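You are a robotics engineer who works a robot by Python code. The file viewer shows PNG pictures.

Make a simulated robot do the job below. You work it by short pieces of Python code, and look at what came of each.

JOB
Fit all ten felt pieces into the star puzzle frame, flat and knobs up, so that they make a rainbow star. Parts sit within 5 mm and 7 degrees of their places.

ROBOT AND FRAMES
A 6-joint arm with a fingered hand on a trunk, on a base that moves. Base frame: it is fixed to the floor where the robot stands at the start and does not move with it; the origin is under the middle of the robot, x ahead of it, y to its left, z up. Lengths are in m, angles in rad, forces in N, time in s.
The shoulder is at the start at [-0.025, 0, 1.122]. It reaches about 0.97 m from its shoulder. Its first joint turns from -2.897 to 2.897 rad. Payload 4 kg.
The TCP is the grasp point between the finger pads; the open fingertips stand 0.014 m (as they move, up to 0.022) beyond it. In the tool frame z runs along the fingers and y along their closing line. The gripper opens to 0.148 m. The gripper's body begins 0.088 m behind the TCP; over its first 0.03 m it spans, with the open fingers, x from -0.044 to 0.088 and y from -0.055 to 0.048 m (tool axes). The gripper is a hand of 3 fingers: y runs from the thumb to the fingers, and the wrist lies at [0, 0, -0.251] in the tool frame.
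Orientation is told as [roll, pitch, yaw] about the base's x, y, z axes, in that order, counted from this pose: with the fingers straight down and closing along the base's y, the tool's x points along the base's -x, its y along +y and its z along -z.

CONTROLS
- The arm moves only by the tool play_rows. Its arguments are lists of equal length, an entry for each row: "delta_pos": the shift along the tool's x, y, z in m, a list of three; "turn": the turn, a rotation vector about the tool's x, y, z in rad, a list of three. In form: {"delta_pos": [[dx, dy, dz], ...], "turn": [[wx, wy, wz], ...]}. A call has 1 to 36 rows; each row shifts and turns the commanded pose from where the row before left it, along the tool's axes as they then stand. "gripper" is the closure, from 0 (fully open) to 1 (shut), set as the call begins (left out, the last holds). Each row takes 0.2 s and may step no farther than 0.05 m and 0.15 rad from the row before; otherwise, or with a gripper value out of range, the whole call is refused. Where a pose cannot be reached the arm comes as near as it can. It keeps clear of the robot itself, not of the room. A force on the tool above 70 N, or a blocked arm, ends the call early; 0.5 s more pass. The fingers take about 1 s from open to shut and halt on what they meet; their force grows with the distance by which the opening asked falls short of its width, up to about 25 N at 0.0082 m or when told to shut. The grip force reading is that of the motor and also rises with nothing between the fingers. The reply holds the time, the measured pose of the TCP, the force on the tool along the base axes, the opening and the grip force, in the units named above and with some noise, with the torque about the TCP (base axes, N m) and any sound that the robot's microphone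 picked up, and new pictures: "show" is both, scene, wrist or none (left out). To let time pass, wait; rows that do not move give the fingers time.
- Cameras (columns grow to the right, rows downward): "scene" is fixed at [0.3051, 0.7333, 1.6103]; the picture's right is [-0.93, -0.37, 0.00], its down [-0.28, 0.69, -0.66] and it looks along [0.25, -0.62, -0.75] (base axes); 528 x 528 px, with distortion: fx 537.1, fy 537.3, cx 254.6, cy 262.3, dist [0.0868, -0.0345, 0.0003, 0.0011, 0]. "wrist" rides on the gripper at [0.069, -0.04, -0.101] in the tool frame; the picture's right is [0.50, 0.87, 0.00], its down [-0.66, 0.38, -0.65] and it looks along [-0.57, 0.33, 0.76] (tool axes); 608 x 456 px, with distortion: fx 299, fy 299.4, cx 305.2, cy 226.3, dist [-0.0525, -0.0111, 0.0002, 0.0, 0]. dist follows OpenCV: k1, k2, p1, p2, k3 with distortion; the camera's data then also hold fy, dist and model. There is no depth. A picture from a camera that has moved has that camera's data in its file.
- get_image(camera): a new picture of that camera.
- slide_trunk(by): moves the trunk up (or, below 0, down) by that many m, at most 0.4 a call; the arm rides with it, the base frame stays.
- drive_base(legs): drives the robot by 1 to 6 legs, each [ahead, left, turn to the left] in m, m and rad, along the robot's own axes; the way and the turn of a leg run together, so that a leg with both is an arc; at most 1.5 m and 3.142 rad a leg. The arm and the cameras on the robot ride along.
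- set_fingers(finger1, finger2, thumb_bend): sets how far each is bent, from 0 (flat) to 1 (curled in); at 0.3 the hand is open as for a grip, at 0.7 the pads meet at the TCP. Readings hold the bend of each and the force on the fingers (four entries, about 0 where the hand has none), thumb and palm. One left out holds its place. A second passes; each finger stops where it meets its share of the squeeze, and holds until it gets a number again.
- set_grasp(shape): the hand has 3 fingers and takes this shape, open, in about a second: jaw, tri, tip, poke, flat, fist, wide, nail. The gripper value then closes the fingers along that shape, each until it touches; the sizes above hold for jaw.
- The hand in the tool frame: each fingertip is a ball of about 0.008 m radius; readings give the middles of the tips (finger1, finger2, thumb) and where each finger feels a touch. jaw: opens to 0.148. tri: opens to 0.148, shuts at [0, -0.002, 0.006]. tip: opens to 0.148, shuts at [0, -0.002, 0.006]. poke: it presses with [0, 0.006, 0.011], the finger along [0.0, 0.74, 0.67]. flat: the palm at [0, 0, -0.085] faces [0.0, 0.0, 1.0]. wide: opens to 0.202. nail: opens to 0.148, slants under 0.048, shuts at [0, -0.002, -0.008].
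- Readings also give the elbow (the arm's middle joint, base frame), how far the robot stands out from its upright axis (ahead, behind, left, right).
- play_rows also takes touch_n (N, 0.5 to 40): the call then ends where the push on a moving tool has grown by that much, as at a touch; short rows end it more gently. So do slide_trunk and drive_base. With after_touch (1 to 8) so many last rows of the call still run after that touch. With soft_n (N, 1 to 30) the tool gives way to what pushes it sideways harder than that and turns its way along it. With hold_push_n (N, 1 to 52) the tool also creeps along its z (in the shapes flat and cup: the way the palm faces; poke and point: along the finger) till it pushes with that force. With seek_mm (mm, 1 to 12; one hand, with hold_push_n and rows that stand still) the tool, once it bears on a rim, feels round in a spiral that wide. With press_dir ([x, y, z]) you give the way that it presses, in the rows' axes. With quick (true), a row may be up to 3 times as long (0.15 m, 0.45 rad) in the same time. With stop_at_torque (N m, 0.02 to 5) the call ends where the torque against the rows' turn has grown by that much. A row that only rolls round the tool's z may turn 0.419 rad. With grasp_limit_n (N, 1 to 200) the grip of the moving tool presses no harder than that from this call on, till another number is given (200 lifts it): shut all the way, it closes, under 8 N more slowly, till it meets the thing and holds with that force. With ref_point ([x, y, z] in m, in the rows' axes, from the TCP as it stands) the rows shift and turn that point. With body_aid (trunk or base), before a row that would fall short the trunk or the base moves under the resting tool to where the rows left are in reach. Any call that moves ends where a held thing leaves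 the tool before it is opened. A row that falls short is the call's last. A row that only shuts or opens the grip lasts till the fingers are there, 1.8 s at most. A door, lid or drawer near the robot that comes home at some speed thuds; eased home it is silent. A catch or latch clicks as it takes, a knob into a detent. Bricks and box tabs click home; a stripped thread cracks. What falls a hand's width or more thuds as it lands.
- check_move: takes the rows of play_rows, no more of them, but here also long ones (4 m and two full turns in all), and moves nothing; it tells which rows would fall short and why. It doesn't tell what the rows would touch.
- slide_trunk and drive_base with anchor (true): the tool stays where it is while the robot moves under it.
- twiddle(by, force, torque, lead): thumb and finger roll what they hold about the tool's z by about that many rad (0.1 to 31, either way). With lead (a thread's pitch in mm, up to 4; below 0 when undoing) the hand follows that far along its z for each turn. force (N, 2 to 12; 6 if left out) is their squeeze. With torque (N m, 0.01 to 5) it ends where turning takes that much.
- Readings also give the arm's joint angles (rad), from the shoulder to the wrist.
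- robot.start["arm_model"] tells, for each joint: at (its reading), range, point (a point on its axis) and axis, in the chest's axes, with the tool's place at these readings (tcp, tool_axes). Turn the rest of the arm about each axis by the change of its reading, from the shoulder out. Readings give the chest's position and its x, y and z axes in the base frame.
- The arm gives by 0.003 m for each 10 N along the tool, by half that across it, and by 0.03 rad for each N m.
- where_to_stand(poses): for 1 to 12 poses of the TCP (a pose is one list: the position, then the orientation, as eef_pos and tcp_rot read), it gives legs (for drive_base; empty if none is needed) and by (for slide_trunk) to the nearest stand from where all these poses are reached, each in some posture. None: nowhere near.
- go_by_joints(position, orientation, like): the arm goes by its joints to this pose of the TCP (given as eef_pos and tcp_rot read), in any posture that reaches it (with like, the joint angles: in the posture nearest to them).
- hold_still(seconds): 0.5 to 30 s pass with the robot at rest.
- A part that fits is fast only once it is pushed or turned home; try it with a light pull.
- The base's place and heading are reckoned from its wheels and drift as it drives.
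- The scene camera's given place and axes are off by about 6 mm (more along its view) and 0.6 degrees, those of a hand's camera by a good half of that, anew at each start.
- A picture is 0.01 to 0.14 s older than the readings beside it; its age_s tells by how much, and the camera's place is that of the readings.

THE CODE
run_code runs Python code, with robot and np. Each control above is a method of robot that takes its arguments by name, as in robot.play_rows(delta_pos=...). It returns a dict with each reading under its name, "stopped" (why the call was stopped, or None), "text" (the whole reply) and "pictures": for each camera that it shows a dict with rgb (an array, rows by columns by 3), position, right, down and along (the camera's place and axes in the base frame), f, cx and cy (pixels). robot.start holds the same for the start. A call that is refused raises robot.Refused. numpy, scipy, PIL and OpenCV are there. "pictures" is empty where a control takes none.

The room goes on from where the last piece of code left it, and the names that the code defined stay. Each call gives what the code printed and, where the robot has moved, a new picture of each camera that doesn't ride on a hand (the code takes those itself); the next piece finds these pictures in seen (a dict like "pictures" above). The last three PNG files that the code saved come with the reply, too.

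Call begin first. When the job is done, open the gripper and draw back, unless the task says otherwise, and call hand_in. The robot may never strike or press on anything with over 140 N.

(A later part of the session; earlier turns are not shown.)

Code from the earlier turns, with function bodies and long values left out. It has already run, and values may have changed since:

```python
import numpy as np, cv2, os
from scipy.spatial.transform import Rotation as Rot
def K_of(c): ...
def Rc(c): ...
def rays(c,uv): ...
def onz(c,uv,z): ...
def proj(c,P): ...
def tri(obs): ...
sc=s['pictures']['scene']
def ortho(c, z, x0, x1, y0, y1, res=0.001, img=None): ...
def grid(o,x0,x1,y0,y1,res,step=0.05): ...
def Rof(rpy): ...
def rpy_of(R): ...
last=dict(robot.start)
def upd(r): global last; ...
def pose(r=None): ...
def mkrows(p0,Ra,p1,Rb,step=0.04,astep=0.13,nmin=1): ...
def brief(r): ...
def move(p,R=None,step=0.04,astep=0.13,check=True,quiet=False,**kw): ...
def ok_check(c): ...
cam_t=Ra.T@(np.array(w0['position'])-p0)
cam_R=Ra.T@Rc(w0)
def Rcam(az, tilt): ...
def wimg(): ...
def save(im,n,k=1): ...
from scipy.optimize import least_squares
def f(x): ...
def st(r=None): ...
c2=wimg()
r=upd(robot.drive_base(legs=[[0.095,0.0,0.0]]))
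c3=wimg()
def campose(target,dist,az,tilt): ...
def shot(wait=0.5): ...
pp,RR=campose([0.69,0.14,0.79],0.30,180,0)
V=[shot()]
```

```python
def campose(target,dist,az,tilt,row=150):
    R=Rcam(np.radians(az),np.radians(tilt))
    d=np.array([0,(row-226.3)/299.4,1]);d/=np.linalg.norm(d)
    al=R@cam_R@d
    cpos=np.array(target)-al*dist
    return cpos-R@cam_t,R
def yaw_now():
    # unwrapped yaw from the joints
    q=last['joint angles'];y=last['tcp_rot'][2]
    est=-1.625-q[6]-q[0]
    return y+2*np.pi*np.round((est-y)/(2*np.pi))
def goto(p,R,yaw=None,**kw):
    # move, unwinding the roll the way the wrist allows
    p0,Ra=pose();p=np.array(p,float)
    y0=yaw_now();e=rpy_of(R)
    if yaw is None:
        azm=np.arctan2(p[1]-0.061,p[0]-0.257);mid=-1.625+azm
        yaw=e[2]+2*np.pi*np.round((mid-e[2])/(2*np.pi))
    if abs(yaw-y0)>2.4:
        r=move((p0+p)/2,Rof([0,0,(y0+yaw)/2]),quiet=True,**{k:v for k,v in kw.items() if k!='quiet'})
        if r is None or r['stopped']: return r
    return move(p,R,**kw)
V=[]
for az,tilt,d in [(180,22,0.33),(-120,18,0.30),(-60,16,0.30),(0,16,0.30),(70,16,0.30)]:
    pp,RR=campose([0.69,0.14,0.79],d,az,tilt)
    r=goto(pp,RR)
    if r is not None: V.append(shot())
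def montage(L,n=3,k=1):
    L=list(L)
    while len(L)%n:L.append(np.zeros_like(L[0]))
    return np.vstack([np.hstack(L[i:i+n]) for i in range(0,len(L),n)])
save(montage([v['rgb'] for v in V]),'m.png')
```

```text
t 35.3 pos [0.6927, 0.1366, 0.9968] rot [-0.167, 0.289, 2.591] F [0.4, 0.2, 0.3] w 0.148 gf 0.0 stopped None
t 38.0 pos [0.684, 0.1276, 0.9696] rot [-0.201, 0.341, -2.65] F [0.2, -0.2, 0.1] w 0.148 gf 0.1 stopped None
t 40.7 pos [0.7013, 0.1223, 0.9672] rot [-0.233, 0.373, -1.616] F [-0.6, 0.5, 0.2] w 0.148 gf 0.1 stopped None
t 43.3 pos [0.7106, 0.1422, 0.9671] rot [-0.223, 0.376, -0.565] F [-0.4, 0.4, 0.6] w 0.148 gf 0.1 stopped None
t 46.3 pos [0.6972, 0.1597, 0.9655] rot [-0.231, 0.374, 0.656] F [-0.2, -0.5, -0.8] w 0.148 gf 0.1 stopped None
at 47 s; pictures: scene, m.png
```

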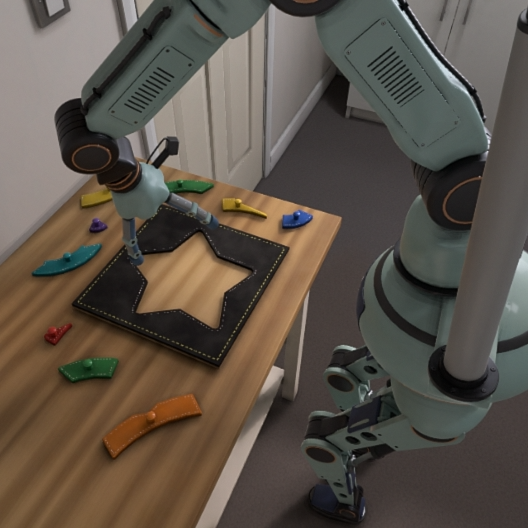

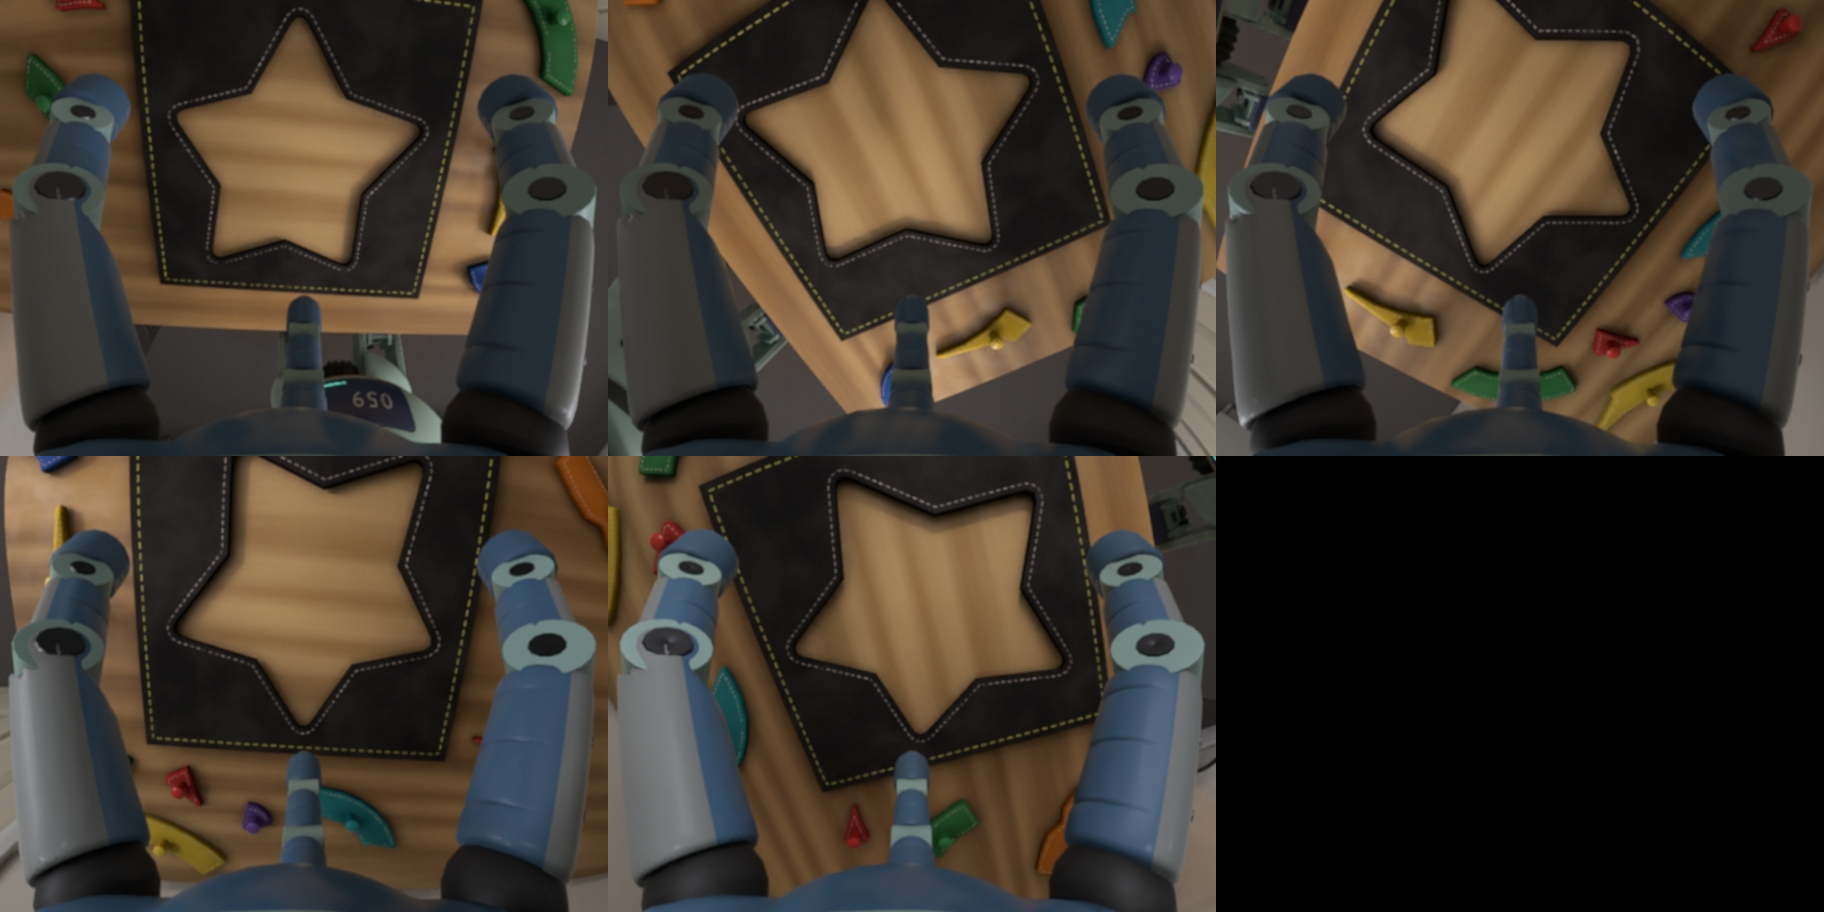

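```python
for (x,y,z,yaw) in [(0.69,0.14,0.87,0.6),(0.69,0.14,0.87,-0.6),(0.69,0.14,0.87,-1.8),(0.69,0.14,0.87,-3.0),(0.69,0.14,0.87,-4.2),(0.75,0.2,0.9,-3.6),(0.62,0.08,0.9,-2.4),(0.62,0.2,0.9,-1.0),(0.76,0.06,0.9,0.0)]:
    r=goto([x,y,z],Rof([0,0,yaw]),yaw=yaw)
    if r is not None: V.append(shot())
save(montage([v['rgb'] for v in V[5:]]),'m.png')
```

```text
t 48.0 pos [0.689, 0.1398, 0.8711] rot [0.005, 0.001, 0.605] F [-0.7, 0.0, 0.1] w 0.148 gf 0.0 stopped None
t 50.7 pos [0.6905, 0.1392, 0.8692] rot [-0.002, -0.007, -0.594] F [-0.4, 0.2, 0.7] w 0.148 gf 0.0 stopped None
t 53.6 pos [0.6897, 0.1414, 0.8702] rot [-0.003, 0.002, -1.803] F [0.2, 0.0, 0.6] w 0.148 gf 0.1 stopped None
t 56.5 pos [0.689, 0.1385, 0.8696] rot [0.004, 0.0, -2.999] F [-0.3, 0.1, 0.0] w 0.148 gf 0.1 stopped None
t 59.3 pos [0.6913, 0.1426, 0.8701] rot [0.0, 0.0, 2.079] F [0.9, 0.1, 0.0] w 0.148 gf 0.0 stopped None
t 61.2 pos [0.7486, 0.2001, 0.9013] rot [0.003, 0.001, 2.681] F [0.4, -1.0, 0.2] w 0.148 gf 0.0 stopped None
t 64.2 pos [0.6227, 0.0792, 0.898] rot [-0.007, 0.006, -2.396] F [0.3, -0.1, -0.4] w 0.148 gf 0.0 stopped None
t 67.2 pos [0.6192, 0.1992, 0.8997] rot [-0.003, -0.005, -0.99] F [-0.3, 0.8, -0.5] w 0.148 gf 0.2 stopped None
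t 69.8 pos [0.761, 0.0596, 0.8999] rot [-0.004, 0.003, 0.001] F [1.2, 0.8, -0.2] w 0.148 gf 0.1 stopped None
at 70 s; pictures: scene, m.png
```

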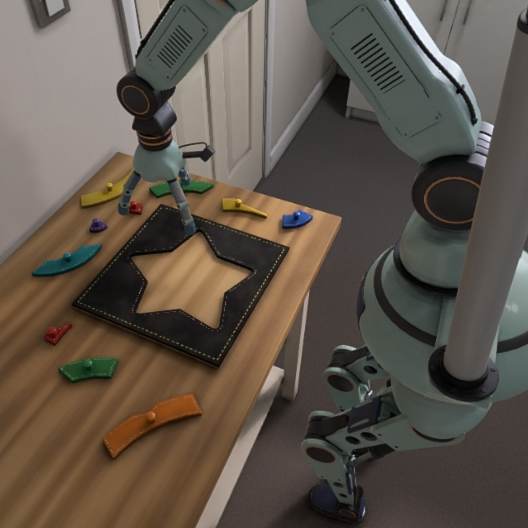

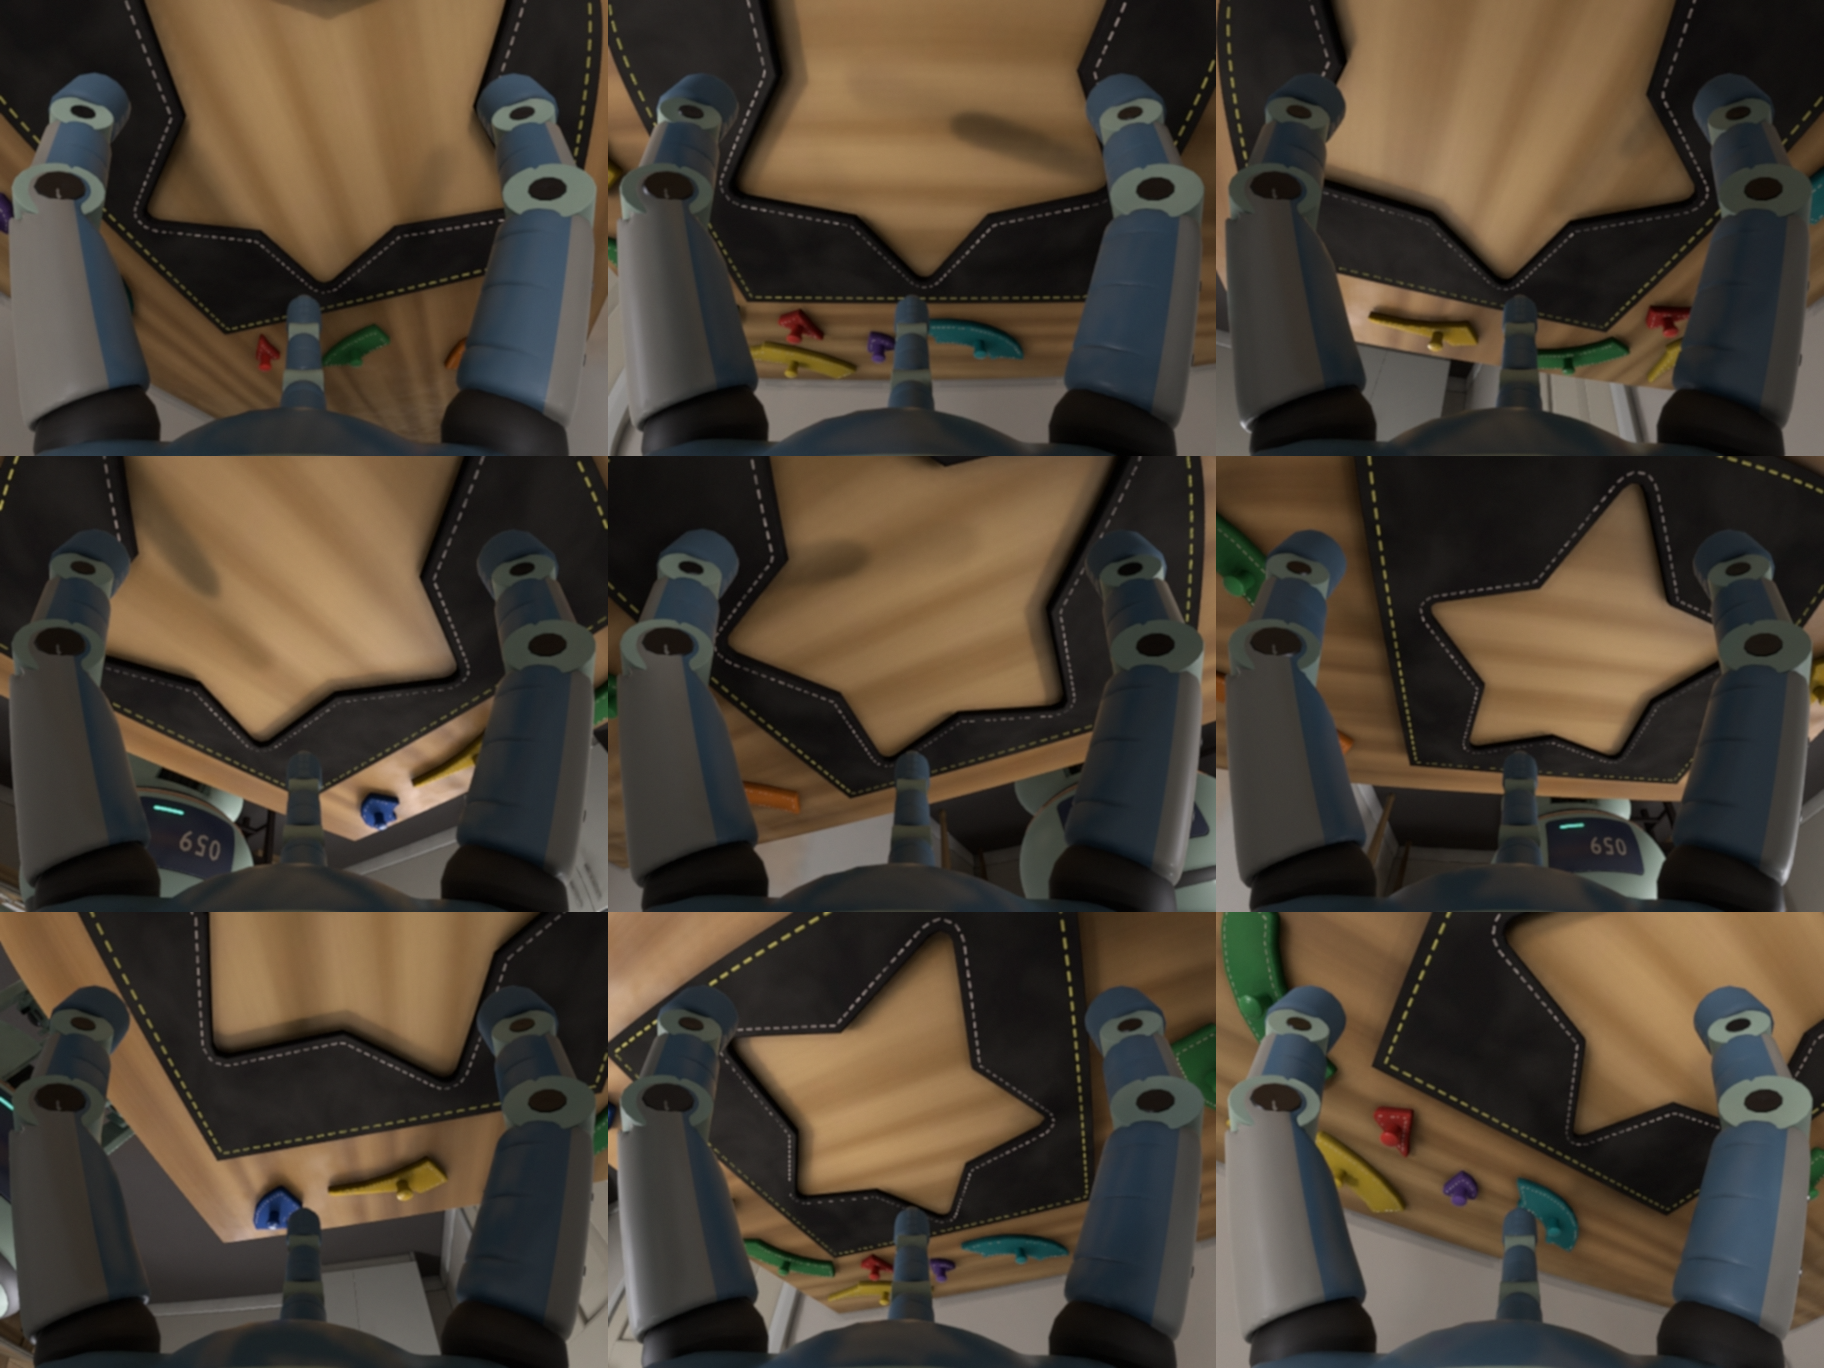

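```python
for i in range(5):
    c=shot();print(c['p'],rpy_of(c['R']).round(4),c['position'],c['along'],(c['R'].T@(c['position']-c['p'])).round(4))
for v in V: print((v['R'].T@(v['position']-v['p'])).round(4),Rot.from_matrix(cam_R.T@v['R'].T@Rc(v)).as_rotvec().round(4))
B=(0.5,0.88,-0.05,0.33)
save(montage([ortho(v,0.80,*B,res=0.0008) for v in V],4),'m.png')
```

```text
[0.7607 0.06   0.9   ] [-0.006  0.001 -0.001] [0.6911 0.0216 1.0012] [ 0.5656  0.3212 -0.7596] [ 0.0697 -0.0391 -0.1009]
[0.7607 0.06   0.9   ] [-0.006  0.001 -0.001] [0.6911 0.0216 1.0012] [ 0.5656  0.3212 -0.7596] [ 0.0697 -0.0391 -0.1009]
[0.7607 0.06   0.9   ] [-0.006  0.001 -0.001] [0.6911 0.0216 1.0012] [ 0.5656  0.3211 -0.7596] [ 0.0697 -0.0391 -0.1009]
[0.7607 0.06   0.9   ] [-0.006  0.001 -0.001] [0.6911 0.0216 1.0012] [ 0.5655  0.3212 -0.7596] [ 0.0697 -0.0391 -0.1009]
[0.7607 0.06   0.9   ] [-0.006  0.001 -0.001] [0.6911 0.0216 1.0012] [ 0.5656  0.3211 -0.7596] [ 0.0697 -0.0391 -0.1009]
[ 0.0691 -0.0401 -0.0994] [-0.0017  0.0027  0.0038]
[ 0.0695 -0.0391 -0.0996] [0.     0.002  0.0007]
[ 0.0693 -0.0396 -0.0993] [-0.0026  0.0012  0.0045]
[ 0.0684 -0.039  -0.0995] [-0.0006  0.0006  0.0006]
[ 0.0685 -0.0388 -0.1007] [ 0.0012  0.0021 -0.0021]
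[ 0.0694 -0.0387 -0.1002] [ 0.003   0.0043 -0.0005]
[ 0.0689 -0.0389 -0.1004] [ 0.0007  0.0012 -0.0004]
[ 0.0693 -0.0386 -0.1001] [-0.0025  0.003   0.0014]
[ 0.0698 -0.0411 -0.1011] [0.0002 0.0002 0.0011]
[ 0.0707 -0.0403 -0.0997] [-0.0008  0.0005  0.0016]
[ 0.0691 -0.0405 -0.1006] [-0.003   0.0011 -0.0011]
[ 0.0688 -0.0412 -0.1003] [-0.0021  0.0019  0.0004]
[ 0.0685 -0.0398 -0.1006] [-0.0017  0.0038  0.001 ]
[ 0.0697 -0.0391 -0.1009] [-0.0002  0.0012  0.002 ]
at 73 s; pictures: scene, m.png
```

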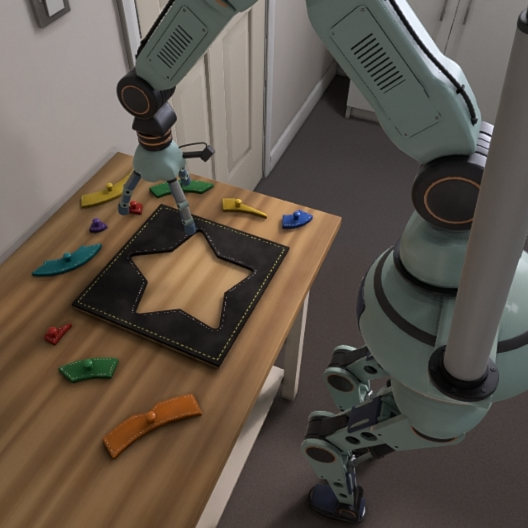

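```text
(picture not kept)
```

```python
from scipy import ndimage as ndi
# mask of the hand in the open pose
hm=np.zeros((456,608),np.uint8)
for poly in ([(45,80),(95,66),(138,90),(134,130),(114,160),(114,215),(160,385),(170,430),(0,456),(0,180)],[(470,95),(510,66),(565,90),(608,170),(608,456),(435,456),(450,380),(492,210),(490,150)],[(280,290),(328,290),(335,410),(450,440),(450,456),(150,456),(150,440),(272,405)]):
    cv2.fillPoly(hm,[np.array(poly,np.int32)],1)
def dashes(c,mask=hm):
    im=c['rgb'].astype(np.float32)
    g=cv2.GaussianBlur(im.mean(2),(0,0),0.7)
    bg=cv2.morphologyEx(g,cv2.MORPH_OPEN,cv2.getStructuringElement(cv2.MORPH_ELLIPSE,(7,7)))
    th=g-bg
    near=ndi.maximum_filter(bg,5)
    pk=(th==ndi.maximum_filter(th,5))&(th>12)&(near<60)&(mask==0)
    out=[]
    for y,x in zip(*np.nonzero(pk)):
        if min(x,y)<5 or x>602 or y>450: continue
        w=np.clip(th[y-3:y+4,x-3:x+4]-0.35*th[y,x],0,None)
        yy,xx=np.mgrid[-3:4,-3:4]
        col=im[y,x]
        out.append((x+(w*xx).sum()/w.sum(),y+(w*yy).sum()/w.sum(),col[2]/col[1]<0.75))
    return np.array(out)
D=[dashes(v) for v in V];print([len(d) for d in D])
def corr(c,x):
    c=dict(c);R=Rc(c)
    c['position']=np.array(c['position'])+R@x[:3]
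    R=R@Rot.from_rotvec(x[3:6]).as_matrix()
    c['right'],c['down'],c['along']=R.T
    return c
def starpoly(cx,cy,a,ro,ri):
    t=a+np.arange(10)*np.pi/5;r=np.where(np.arange(10)%2==0,ro,ri)
    return np.c_[cx+r*np.cos(t),cy+r*np.sin(t)]
def sdist_poly(P,poly):
    A=poly;Bv=np.roll(poly,-1,0);e=Bv-A;L=np.linalg.norm(e,axis=1);u=e/L[:,None]
    w=P[:,None,:]-A[None];t=np.clip((w*u).sum(2),0,L)
    d=np.linalg.norm(w-t[...,None]*u,axis=2);i=d.argmin(1);n=np.arange(len(P))
    cr=u[i,0]*w[n,i,1]-u[i,1]*w[n,i,0]
    return -cr,i,t[n,i]/L[i],d[n,i]
def sq(cx,cy,a,h,h2):
    R=np.array([[np.cos(a),-np.sin(a)],[np.sin(a),np.cos(a)]])
    return np.array([[h,h2],[-h,h2],[-h,-h2],[h,-h2]])@R.T+[cx,cy]
def res(x,sel=None,per=False,VV=None):
    out=[];keep=[]
    for k,(v,d) in enumerate(zip(VV or V,D)):
        c=corr(v,x[:6]);P=onz(c,d[:,:2],x[6]);rng=np.linalg.norm(P-c['position'],axis=1);P=P[:,:2]
        y=d[:,2]>0
        e1,i1,t1,d1=sdist_poly(P,sq(*x[7:12]));e2,i2,t2,d2=sdist_poly(P,starpoly(*x[12:17]))
        e=np.where(y,e1,e2);tt=np.where(i2%2==0,t2,1-t2)
        ok=np.where(y,(d1<0.012)&(t1>0.02)&(t1<0.98),(d2<0.012)&(tt>0.2)&(tt<0.95))
        keep.append(ok);e=e/rng*299*((c['position'][2]-x[6])/rng)**0.5
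        out.append(e if sel is None else e[sel[k]])
    if sel is None: return keep
    return out if per else np.concatenate(out)
x=np.r_[np.zeros(6),0.80,0.685,0.14,-0.06,0.148,0.148,0.685,0.14,-0.06,0.145,0.077]
for fs in (3,1,0.5):
    sel=res(x);o=least_squares(res,x,args=(sel,),loss='soft_l1',f_scale=fs,x_scale=0.01);x=o.x
    print(x.round(4),np.median(abs(o.fun)),len(o.fun))
print([round(float(np.median(abs(e))),2) for e in res(x,sel,True)])
print(np.sqrt(np.diag(np.linalg.inv(o.jac.T@o.jac))).round(5)*0.3)
```

```text
[273, 220, 218, 225, 245, 135, 133, 140, 152, 139, 193, 107, 207, 114]
[ 1.600e-03  2.000e-03  3.000e-03  6.000e-04 -3.900e-03 -2.800e-03
  8.138e-01  6.831e-01  1.442e-01 -6.500e-02  1.472e-01  1.474e-01
  6.798e-01  1.484e-01 -6.910e-02  1.454e-01  8.360e-02] 0.7044018986025916 1213
[ 1.800e-03  3.200e-03  3.100e-03  4.200e-03 -5.200e-03 -5.000e-04
  8.150e-01  6.831e-01  1.442e-01 -6.720e-02  1.468e-01  1.469e-01
  6.779e-01  1.498e-01 -8.080e-02  1.473e-01  8.460e-02] 0.9783301127584532 1993
[ 1.800e-03  3.200e-03  3.100e-03  4.100e-03 -5.100e-03 -3.000e-04
  8.150e-01  6.832e-01  1.442e-01 -6.730e-02  1.468e-01  1.469e-01
  6.780e-01  1.499e-01 -8.240e-02  1.479e-01  8.420e-02] 0.9348906875526347 1996
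[0.57, 0.52, 0.66, 0.83, 0.99, 1.59, 0.59, 1.11, 1.33, 1.1, 1.08, 1.12, 0.8, 0.4]
[7.50e-05 1.26e-04 1.38e-04 2.94e-04 2.82e-04 4.20e-04 1.17e-04 2.70e-05
 2.40e-05 4.92e-04 5.40e-05 5.10e-05 4.50e-05 3.30e-05 5.79e-04 1.80e-04
 5.70e-05]
at 73 s; pictures: none, as the robot has not moved
```

```python
np.set_printoptions(suppress=True,linewidth=160)
def res(x,sel=None,per=False,VV=None):
    out=[];keep=[]
    for k,(v,d) in enumerate(zip(VV or V,D)):
        c=corr(v,x[:6]);P=onz(c,d[:,:2],x[6]);rng=np.linalg.norm(P-c['position'],axis=1);P=P[:,:2]
        y=d[:,2]>0
        e1,i1,t1,d1=sdist_poly(P,sq(*x[7:12]));e2,i2,t2,d2=sdist_poly(P,x[12:32].reshape(10,2))
        e=np.where(y,e1,e2);tt=np.where(i2%2==0,t2,1-t2)
        ok=np.where(y,(d1<0.012)&(t1>0.02)&(t1<0.98),(d2<0.012)&(tt>0.2)&(tt<0.95))
        keep.append(ok);e=e/rng*299*((c['position'][2]-x[6])/rng)**0.5
        out.append(e if sel is None else e[sel[k]])
    if sel is None: return keep
    return out if per else np.concatenate(out)
x=np.r_[x[:12],starpoly(*x[12:17]).ravel()]
for fs in (3,1,0.5,0.3):
    sel=res(x);o=least_squares(res,x,args=(sel,),loss='soft_l1',f_scale=fs,x_scale=0.01);x=o.x
    print(x[:12].round(4),np.median(abs(o.fun)),len(o.fun))
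print([round(float(np.median(abs(e))),2) for e in res(x,sel,True)])
SV=x[12:].reshape(10,2);cc=x[7:9]
print(SV.round(4));print(np.linalg.norm(SV-cc,axis=1).round(4),np.degrees(np.arctan2(*(SV-cc).T[::-1])-x[9]).round(1))
XC=x.copy()
B=(0.5,0.88,-0.05,0.33)
oo=np.array([ortho(corr(v,x[:6]),x[6],*B,res=0.0004,img=v['rgb']*(1-hm[...,None])).astype(float) for v in V[:5]])
oo[oo.sum(3)<8]=np.nan
save(np.nan_to_num(np.nanmedian(oo,0)*1.3).clip(0,255).astype(np.uint8),'m.png')
```

```text
[ 0.0014  0.0031  0.003   0.0038 -0.0044  0.0007  0.8151  0.6831  0.1442 -0.0681  0.1468  0.1468] 0.43106178319519284 2004
[ 0.0015  0.003   0.0031  0.0035 -0.0046  0.0008  0.8151  0.6832  0.1442 -0.0684  0.1467  0.1468] 0.428685546985152 1976
[ 0.0015  0.0031  0.003   0.0036 -0.0049  0.0012  0.8153  0.6832  0.1442 -0.0688  0.1467  0.1468] 0.4197272020978662 1979
[ 0.0015  0.0032  0.0028  0.0036 -0.0051  0.0018  0.8154  0.6832  0.1441 -0.0693  0.1467  0.1468] 0.40073369188970337 1981
[0.27, 0.22, 0.14, 0.54, 0.48, 1.21, 0.22, 0.73, 0.54, 0.89, 0.72, 0.68, 0.26, 0.27]
[[0.8262 0.1397]
 [0.751  0.1899]
 [0.7335 0.2747]
 [0.6559 0.2306]
 [0.5619 0.2527]
 [0.5897 0.1604]
 [0.5509 0.0809]
 [0.6451 0.072 ]
 [0.7163 0.0067]
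 [0.7443 0.0938]]
[0.143  0.0818 0.1399 0.0907 0.1629 0.0949 0.1467 0.0816 0.1414 0.0792] [   2.2   38.    72.9  111.5  142.2  174.1 -150.5 -113.9  -72.5  -35.5]
code19:26: RuntimeWarning: All-NaN slice encountered
  save(np.nan_to_num(np.nanmedian(oo,0)*1.3).clip(0,255).astype(np.uint8),'m.png')
at 73 s; pictures: m.png
```

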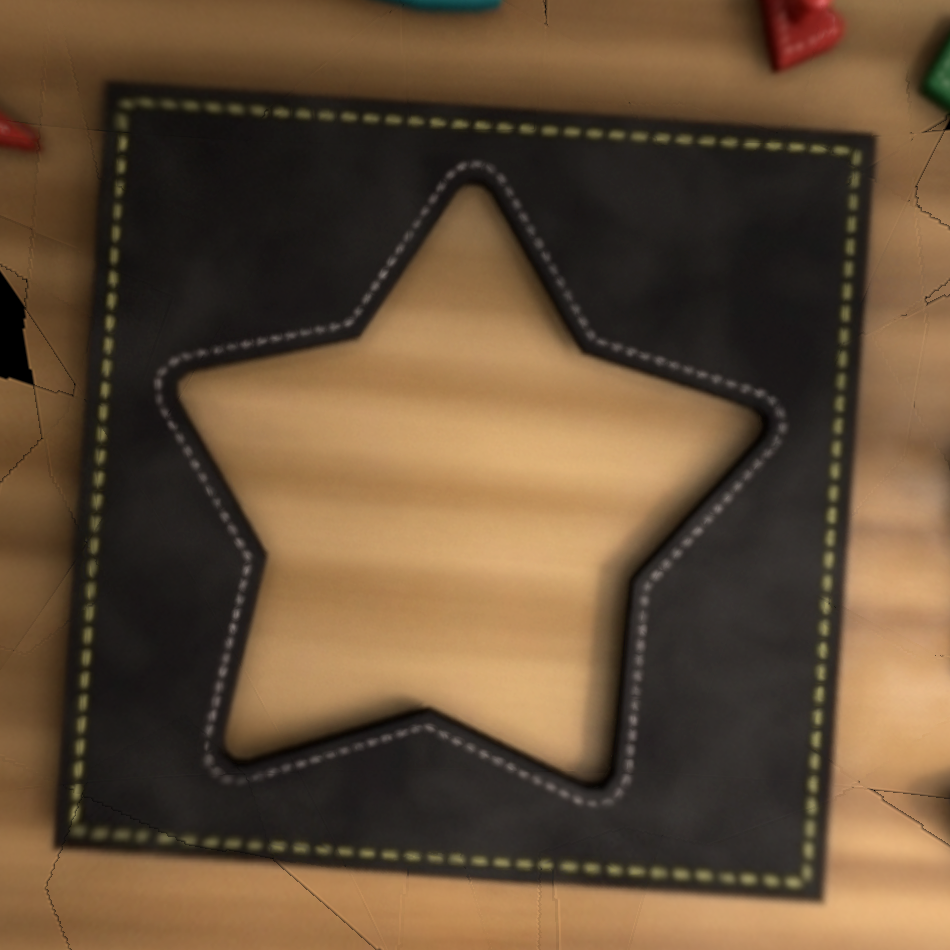

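```python
def from_eef(v):
    c=dict(v);c['position']=v['p']+v['R']@np.array([0.069,-0.04,-0.1005]);R=v['R']@cam_R;c['right'],c['down'],c['along']=R.T;return c
VE=[from_eef(v) for v in V]
sel=res(XC);o=least_squares(res,XC,args=(sel,False,VE),loss='soft_l1',f_scale=0.5,x_scale=0.01)
print('eef based',np.median(abs(o.fun)),[round(float(np.median(abs(e))),2) for e in res(o.x,sel,True,VE)])
def wcorr(c,d):
    # small world-frame shift and turn about the camera
    c=dict(c);c['position']=np.array(c['position'])+d[:3]
    R=Rot.from_rotvec(d[3:6]).as_matrix()@Rc(c);c['right'],c['down'],c['along']=R.T;return c
n=len(V)
def res2(y):
    d=y[32:].reshape(n,6)
    VV=[wcorr(v,dd) for v,dd in zip(V,d)]
    return np.r_[res(y[:32],sel,False,VV),(d[:,:3]/0.0007*0.5).ravel(),(d[:,3:]/0.002*0.5).ravel()]
o=least_squares(res2,np.r_[XC,np.zeros(6*n)],loss='soft_l1',f_scale=0.5,x_scale=0.01,max_nfev=15)
print(np.median(abs(o.fun)),o.x[:12].round(4));dd=o.x[32:].reshape(n,6)
for v,d in zip(V,dd): print((d*1000).round(1),np.round(v['q'],2),((v['p']+v['R']@np.array([0.0692,-0.0397,-0.1002])-v['position'])*1000).round(1))
X2=o.x[:32].copy()
```

```text
eef based 0.3167687031340845 [0.26, 0.19, 0.23, 0.19, 0.32, 0.35, 0.28, 0.38, 0.3, 0.4, 0.45, 0.72, 0.3, 0.41]
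0.05460489676368611 [ 0.0011  0.0037  0.0029  0.0049 -0.0022 -0.0011  0.8159  0.6832  0.1443 -0.0662  0.1465  0.1465]
[-0.6  0.4 -0.   0.8  0.1  0.8] [-0.22  0.08  0.    2.26 -0.29  0.36  2.57] [-0.4 -0.4  0.7]
[-0.5  0.2  0.1  0.9 -0.2 -0.6] [0.05 0.18 0.   2.23 0.76 0.52 0.35] [-0.7  0.2  0.5]
[-0.   0.1 -0.  -0.  -0.2  0.6] [ 0.07  0.43  0.    1.82  0.43  1.05 -0.32] [ 0.1 -0.4  0.8]
[ 0.1  0.3  0.2  0.9  0.6 -0.5] [-0.14  0.57  0.    1.54  0.05  1.32 -0.92] [-0.6 -0.2  1. ]
[-0.1 -0.5 -0.1 -1.7 -0.2 -1.9] [-0.4   0.48  0.    1.75 -0.4   1.14 -1.62] [-0.  -1.2 -0.1]
[ 0.8 -0.8  0.5  1.7 -1.8 -1.4] [-0.18  0.47  0.    2.05 -0.04  0.5  -1.96] [ 0.7 -0.7  0. ]
[-0.2  0.2  0.3  0.6 -0.7 -0.2] [-0.18  0.47  0.    2.05 -0.06  0.48 -0.74] [-0.6 -0.5 -0.2]
[-0.2  0.1 -0.5  0.3  1.3  0.7] [-0.18  0.48  0.    2.04 -0.05  0.49  0.46] [-1.1  0.1  0.1]
[ 0.2 -0.7  0.2  0.  -0.3  0.4] [-0.18  0.47  0.    2.05 -0.06  0.49  1.66] [-0.4 -1.4 -0.9]
[-0.7  1.1 -0.1 -0.1  1.5  1.2] [-0.18  0.48  0.    2.04 -0.05  0.49  2.86] [-1.3  1.   0.5]
[ 0.6 -0.2 -0.5 -0.4 -0.   0.3] [-0.28  0.53  0.    1.78 -0.06  0.7   2.36] [-0.3 -0.7 -0.4]
[ 0.8 -0.4 -0.1 -0.9 -1.   0.7] [-0.04  0.29  0.    2.29  0.    0.43  0.87] [ 1.3 -0.8 -0.1]
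[-0.   0.1  0.1 -1.3  1.5 -0.8] [-0.37  0.33  0.    2.22 -0.12  0.48 -0.1 ] [-0.2  0.6 -0.4]
[ 0.  -0.  -0.1  0.   0.3  0.2] [ 0.    0.52  0.    1.81 -0.01  0.68 -1.56] [ 0.5 -0.6 -0.7]
at 73 s; pictures: none, as the robot has not moved
```

```python
ZF=X2[6];SQ=sq(*X2[7:12]);SV=X2[12:].reshape(10,2);HE=X2[:6]
VC=[corr(wcorr(v,d),HE) for v,d in zip(V,dd)]
B=(0.45,1.05,-0.2,0.55)
oo=np.array([ortho(v,0.808,*B,res=0.0006,img=v['rgb']*(1-hm[...,None])).astype(float) for v in VC])
oo[oo.sum(3)<12]=np.nan
import warnings;warnings.filterwarnings('ignore')
save(grid(np.nan_to_num(np.nanmedian(oo,0)*1.2).clip(0,255).astype(np.uint8),*B,0.0006),'m.png')
```

```text
at 73 s; pictures: m.png
```

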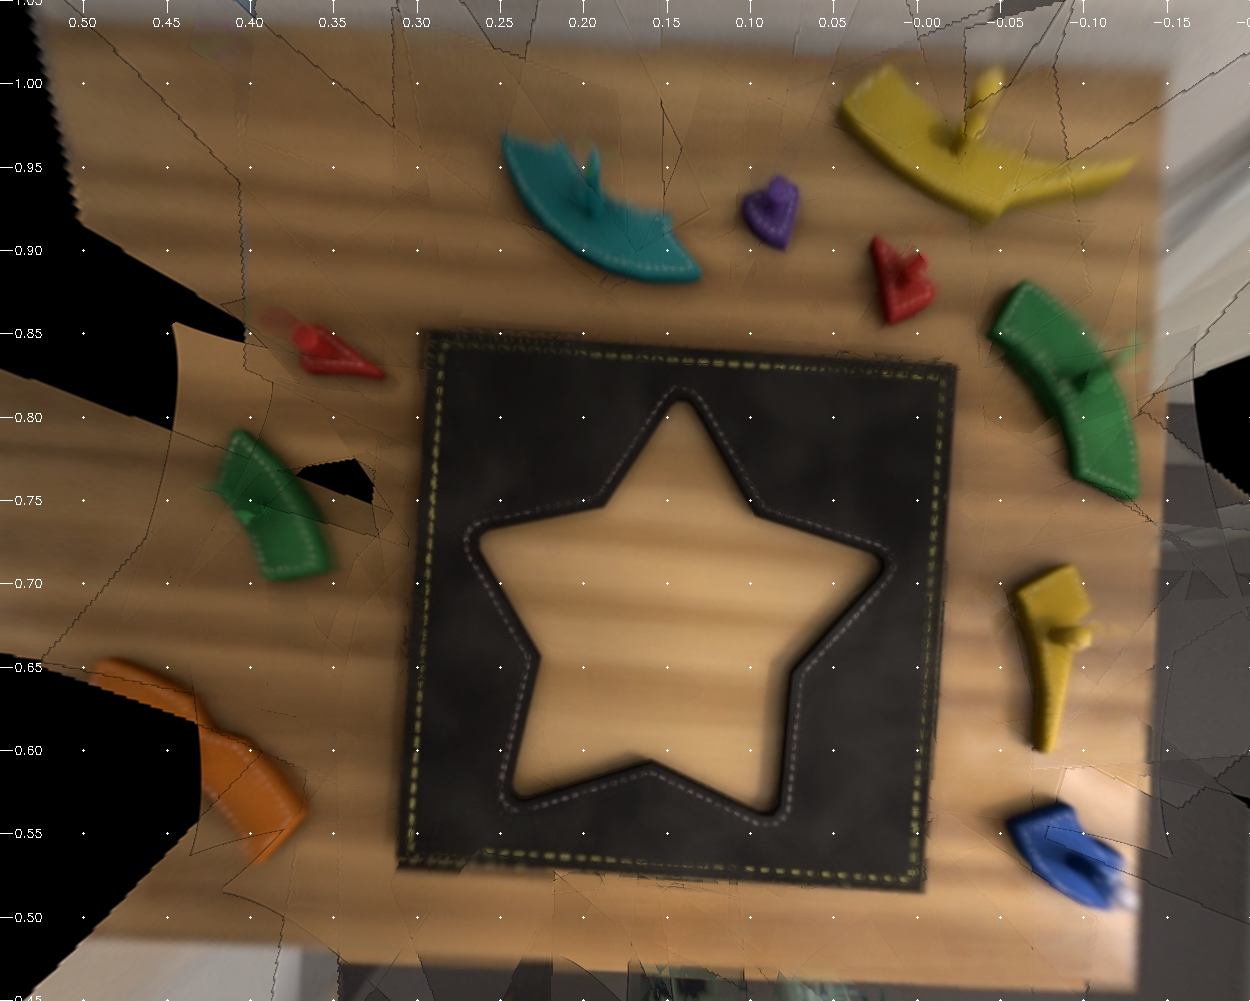

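```python
K0=dict(orange=(0.60,0.43),greenS=(0.745,0.388),red1=(0.838,0.357),teal=(0.92,0.195),purple=(0.923,0.085),red2=(0.882,0.008),yellowL=(0.962,-0.028),greenL=(0.82,-0.098),yellowS=(0.668,-0.082),blue=(0.535,-0.092))
PV={k:[] for k in K0}
def views(k,yaws,z=0.885):
    for yaw in yaws:
        r=goto([*K0[k],z],Rof([0,0,yaw]),yaw=yaw,quiet=True)
        if r is not None and not r['stopped']: PV[k].append(shot())
        else: print(k,yaw,'failed',r and r['stopped'])
views('greenL',[0.4,-1.1,-2.6,-4.1])
views('yellowS',[-4.2,-2.7,-1.2,0.3])
views('blue',[0.3,-1.2,-2.7,-4.2])
save(montage([v['rgb'] for k in ('greenL','yellowS','blue') for v in PV[k]],4),'m.png')
```

```text
at 108 s; pictures: scene
```

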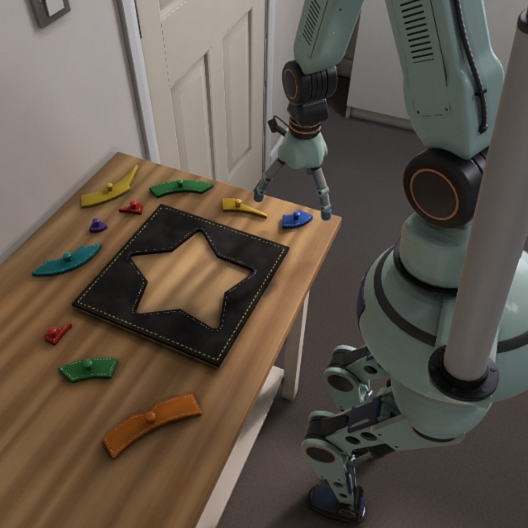

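```python
goto([0.65,0.1,0.92],Rof([0,0,-3.6]),yaw=-3.6,quiet=True)
views('orange',[-3.6,-2.1,-0.6,0.9])
views('greenS',[0.9,-0.6,-2.1,-3.6])
views('red1',[-3.6,-2.1,-0.6,0.9])
save(montage([v['rgb'][:280,110:500] for k in ('greenL','yellowS','blue') for v in PV[k]],4),'m.png')
save(montage([v['rgb'][:280,110:500] for k in ('orange','greenS','red1') for v in PV[k]],4),'m2.png')
```

```text
at 145 s; pictures: scene, m.png, m2.png
```

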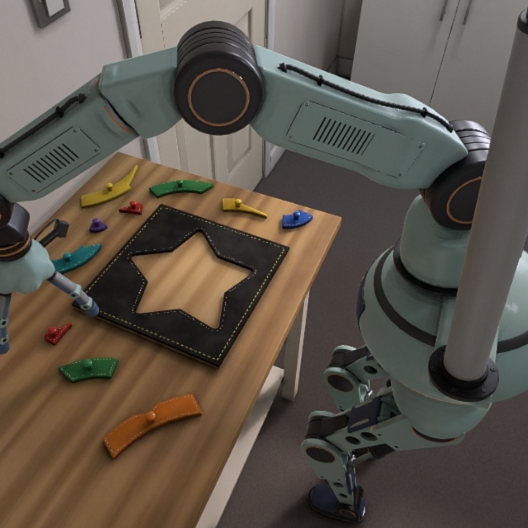

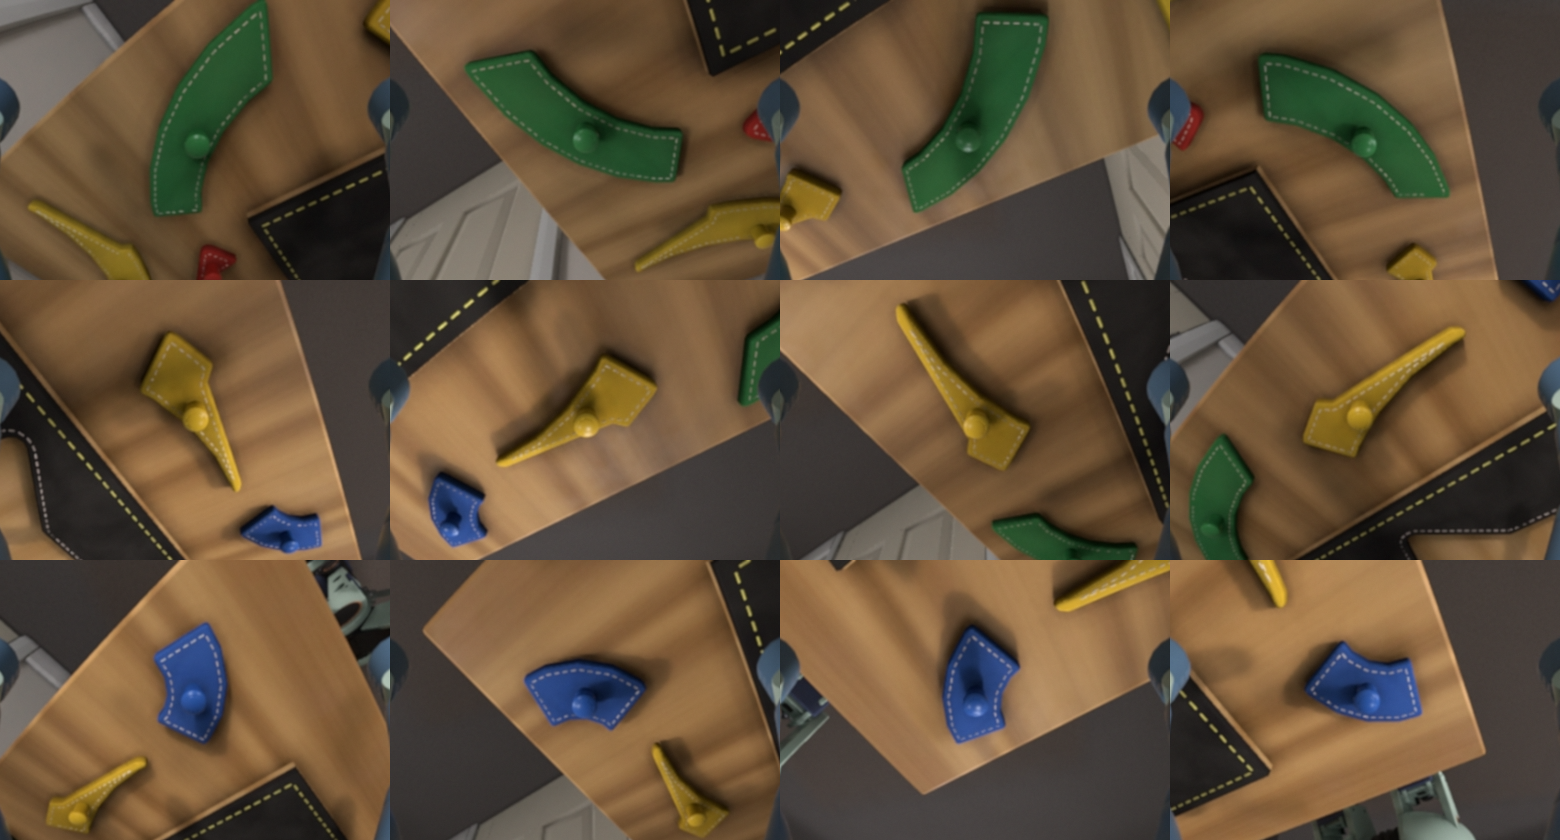

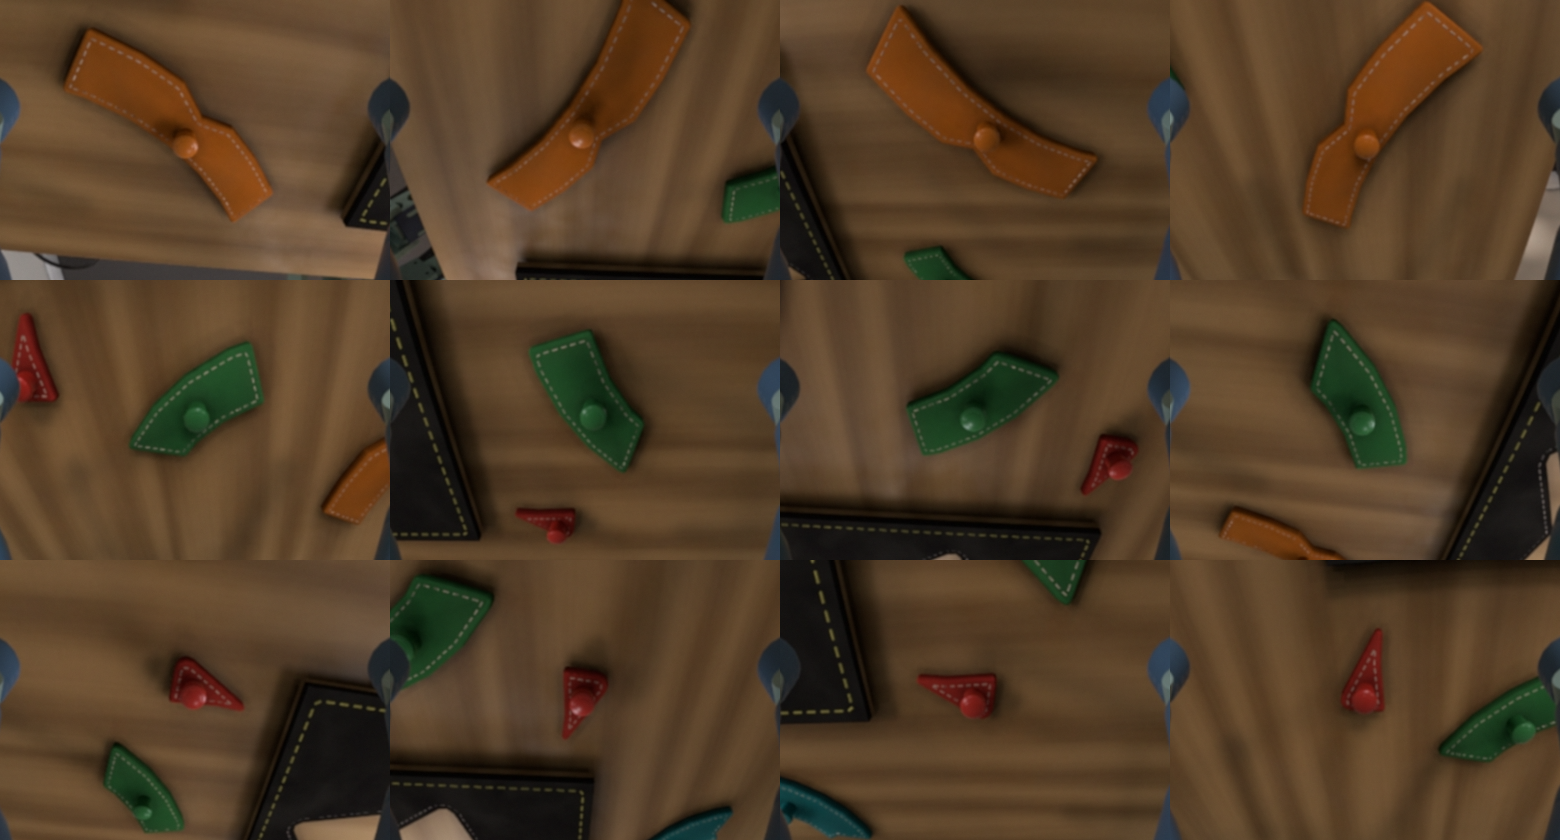

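```python
print(onz(sc,[(272,172),(300,130),(336,79)],0.0))
print(onz(sc,[(118,152),(0,264)],0.80))
for k in ('teal','purple','red2'):
    for yaw in (0.5,-0.5,-1.6):
        r=goto([min(K0[k][0],0.895),K0[k][1],0.885],Rof([0,0,yaw]),yaw=yaw,quiet=True)
        if r is not None and not r['stopped']: PV[k].append(shot())
save(montage([v['rgb'] for k in ('teal','purple','red2') for v in PV[k]],3),'m.png')
```

```text
[[ 0.97524294 -1.15417543  0.        ]
 [ 0.96116206 -1.52052089  0.        ]
 [ 0.92982596 -2.05864468  0.        ]]
[[ 1.01871973 -0.14613365  0.8       ]
 [ 1.04061621  0.25660669  0.8       ]]
at 171 s; pictures: scene, m.png
```

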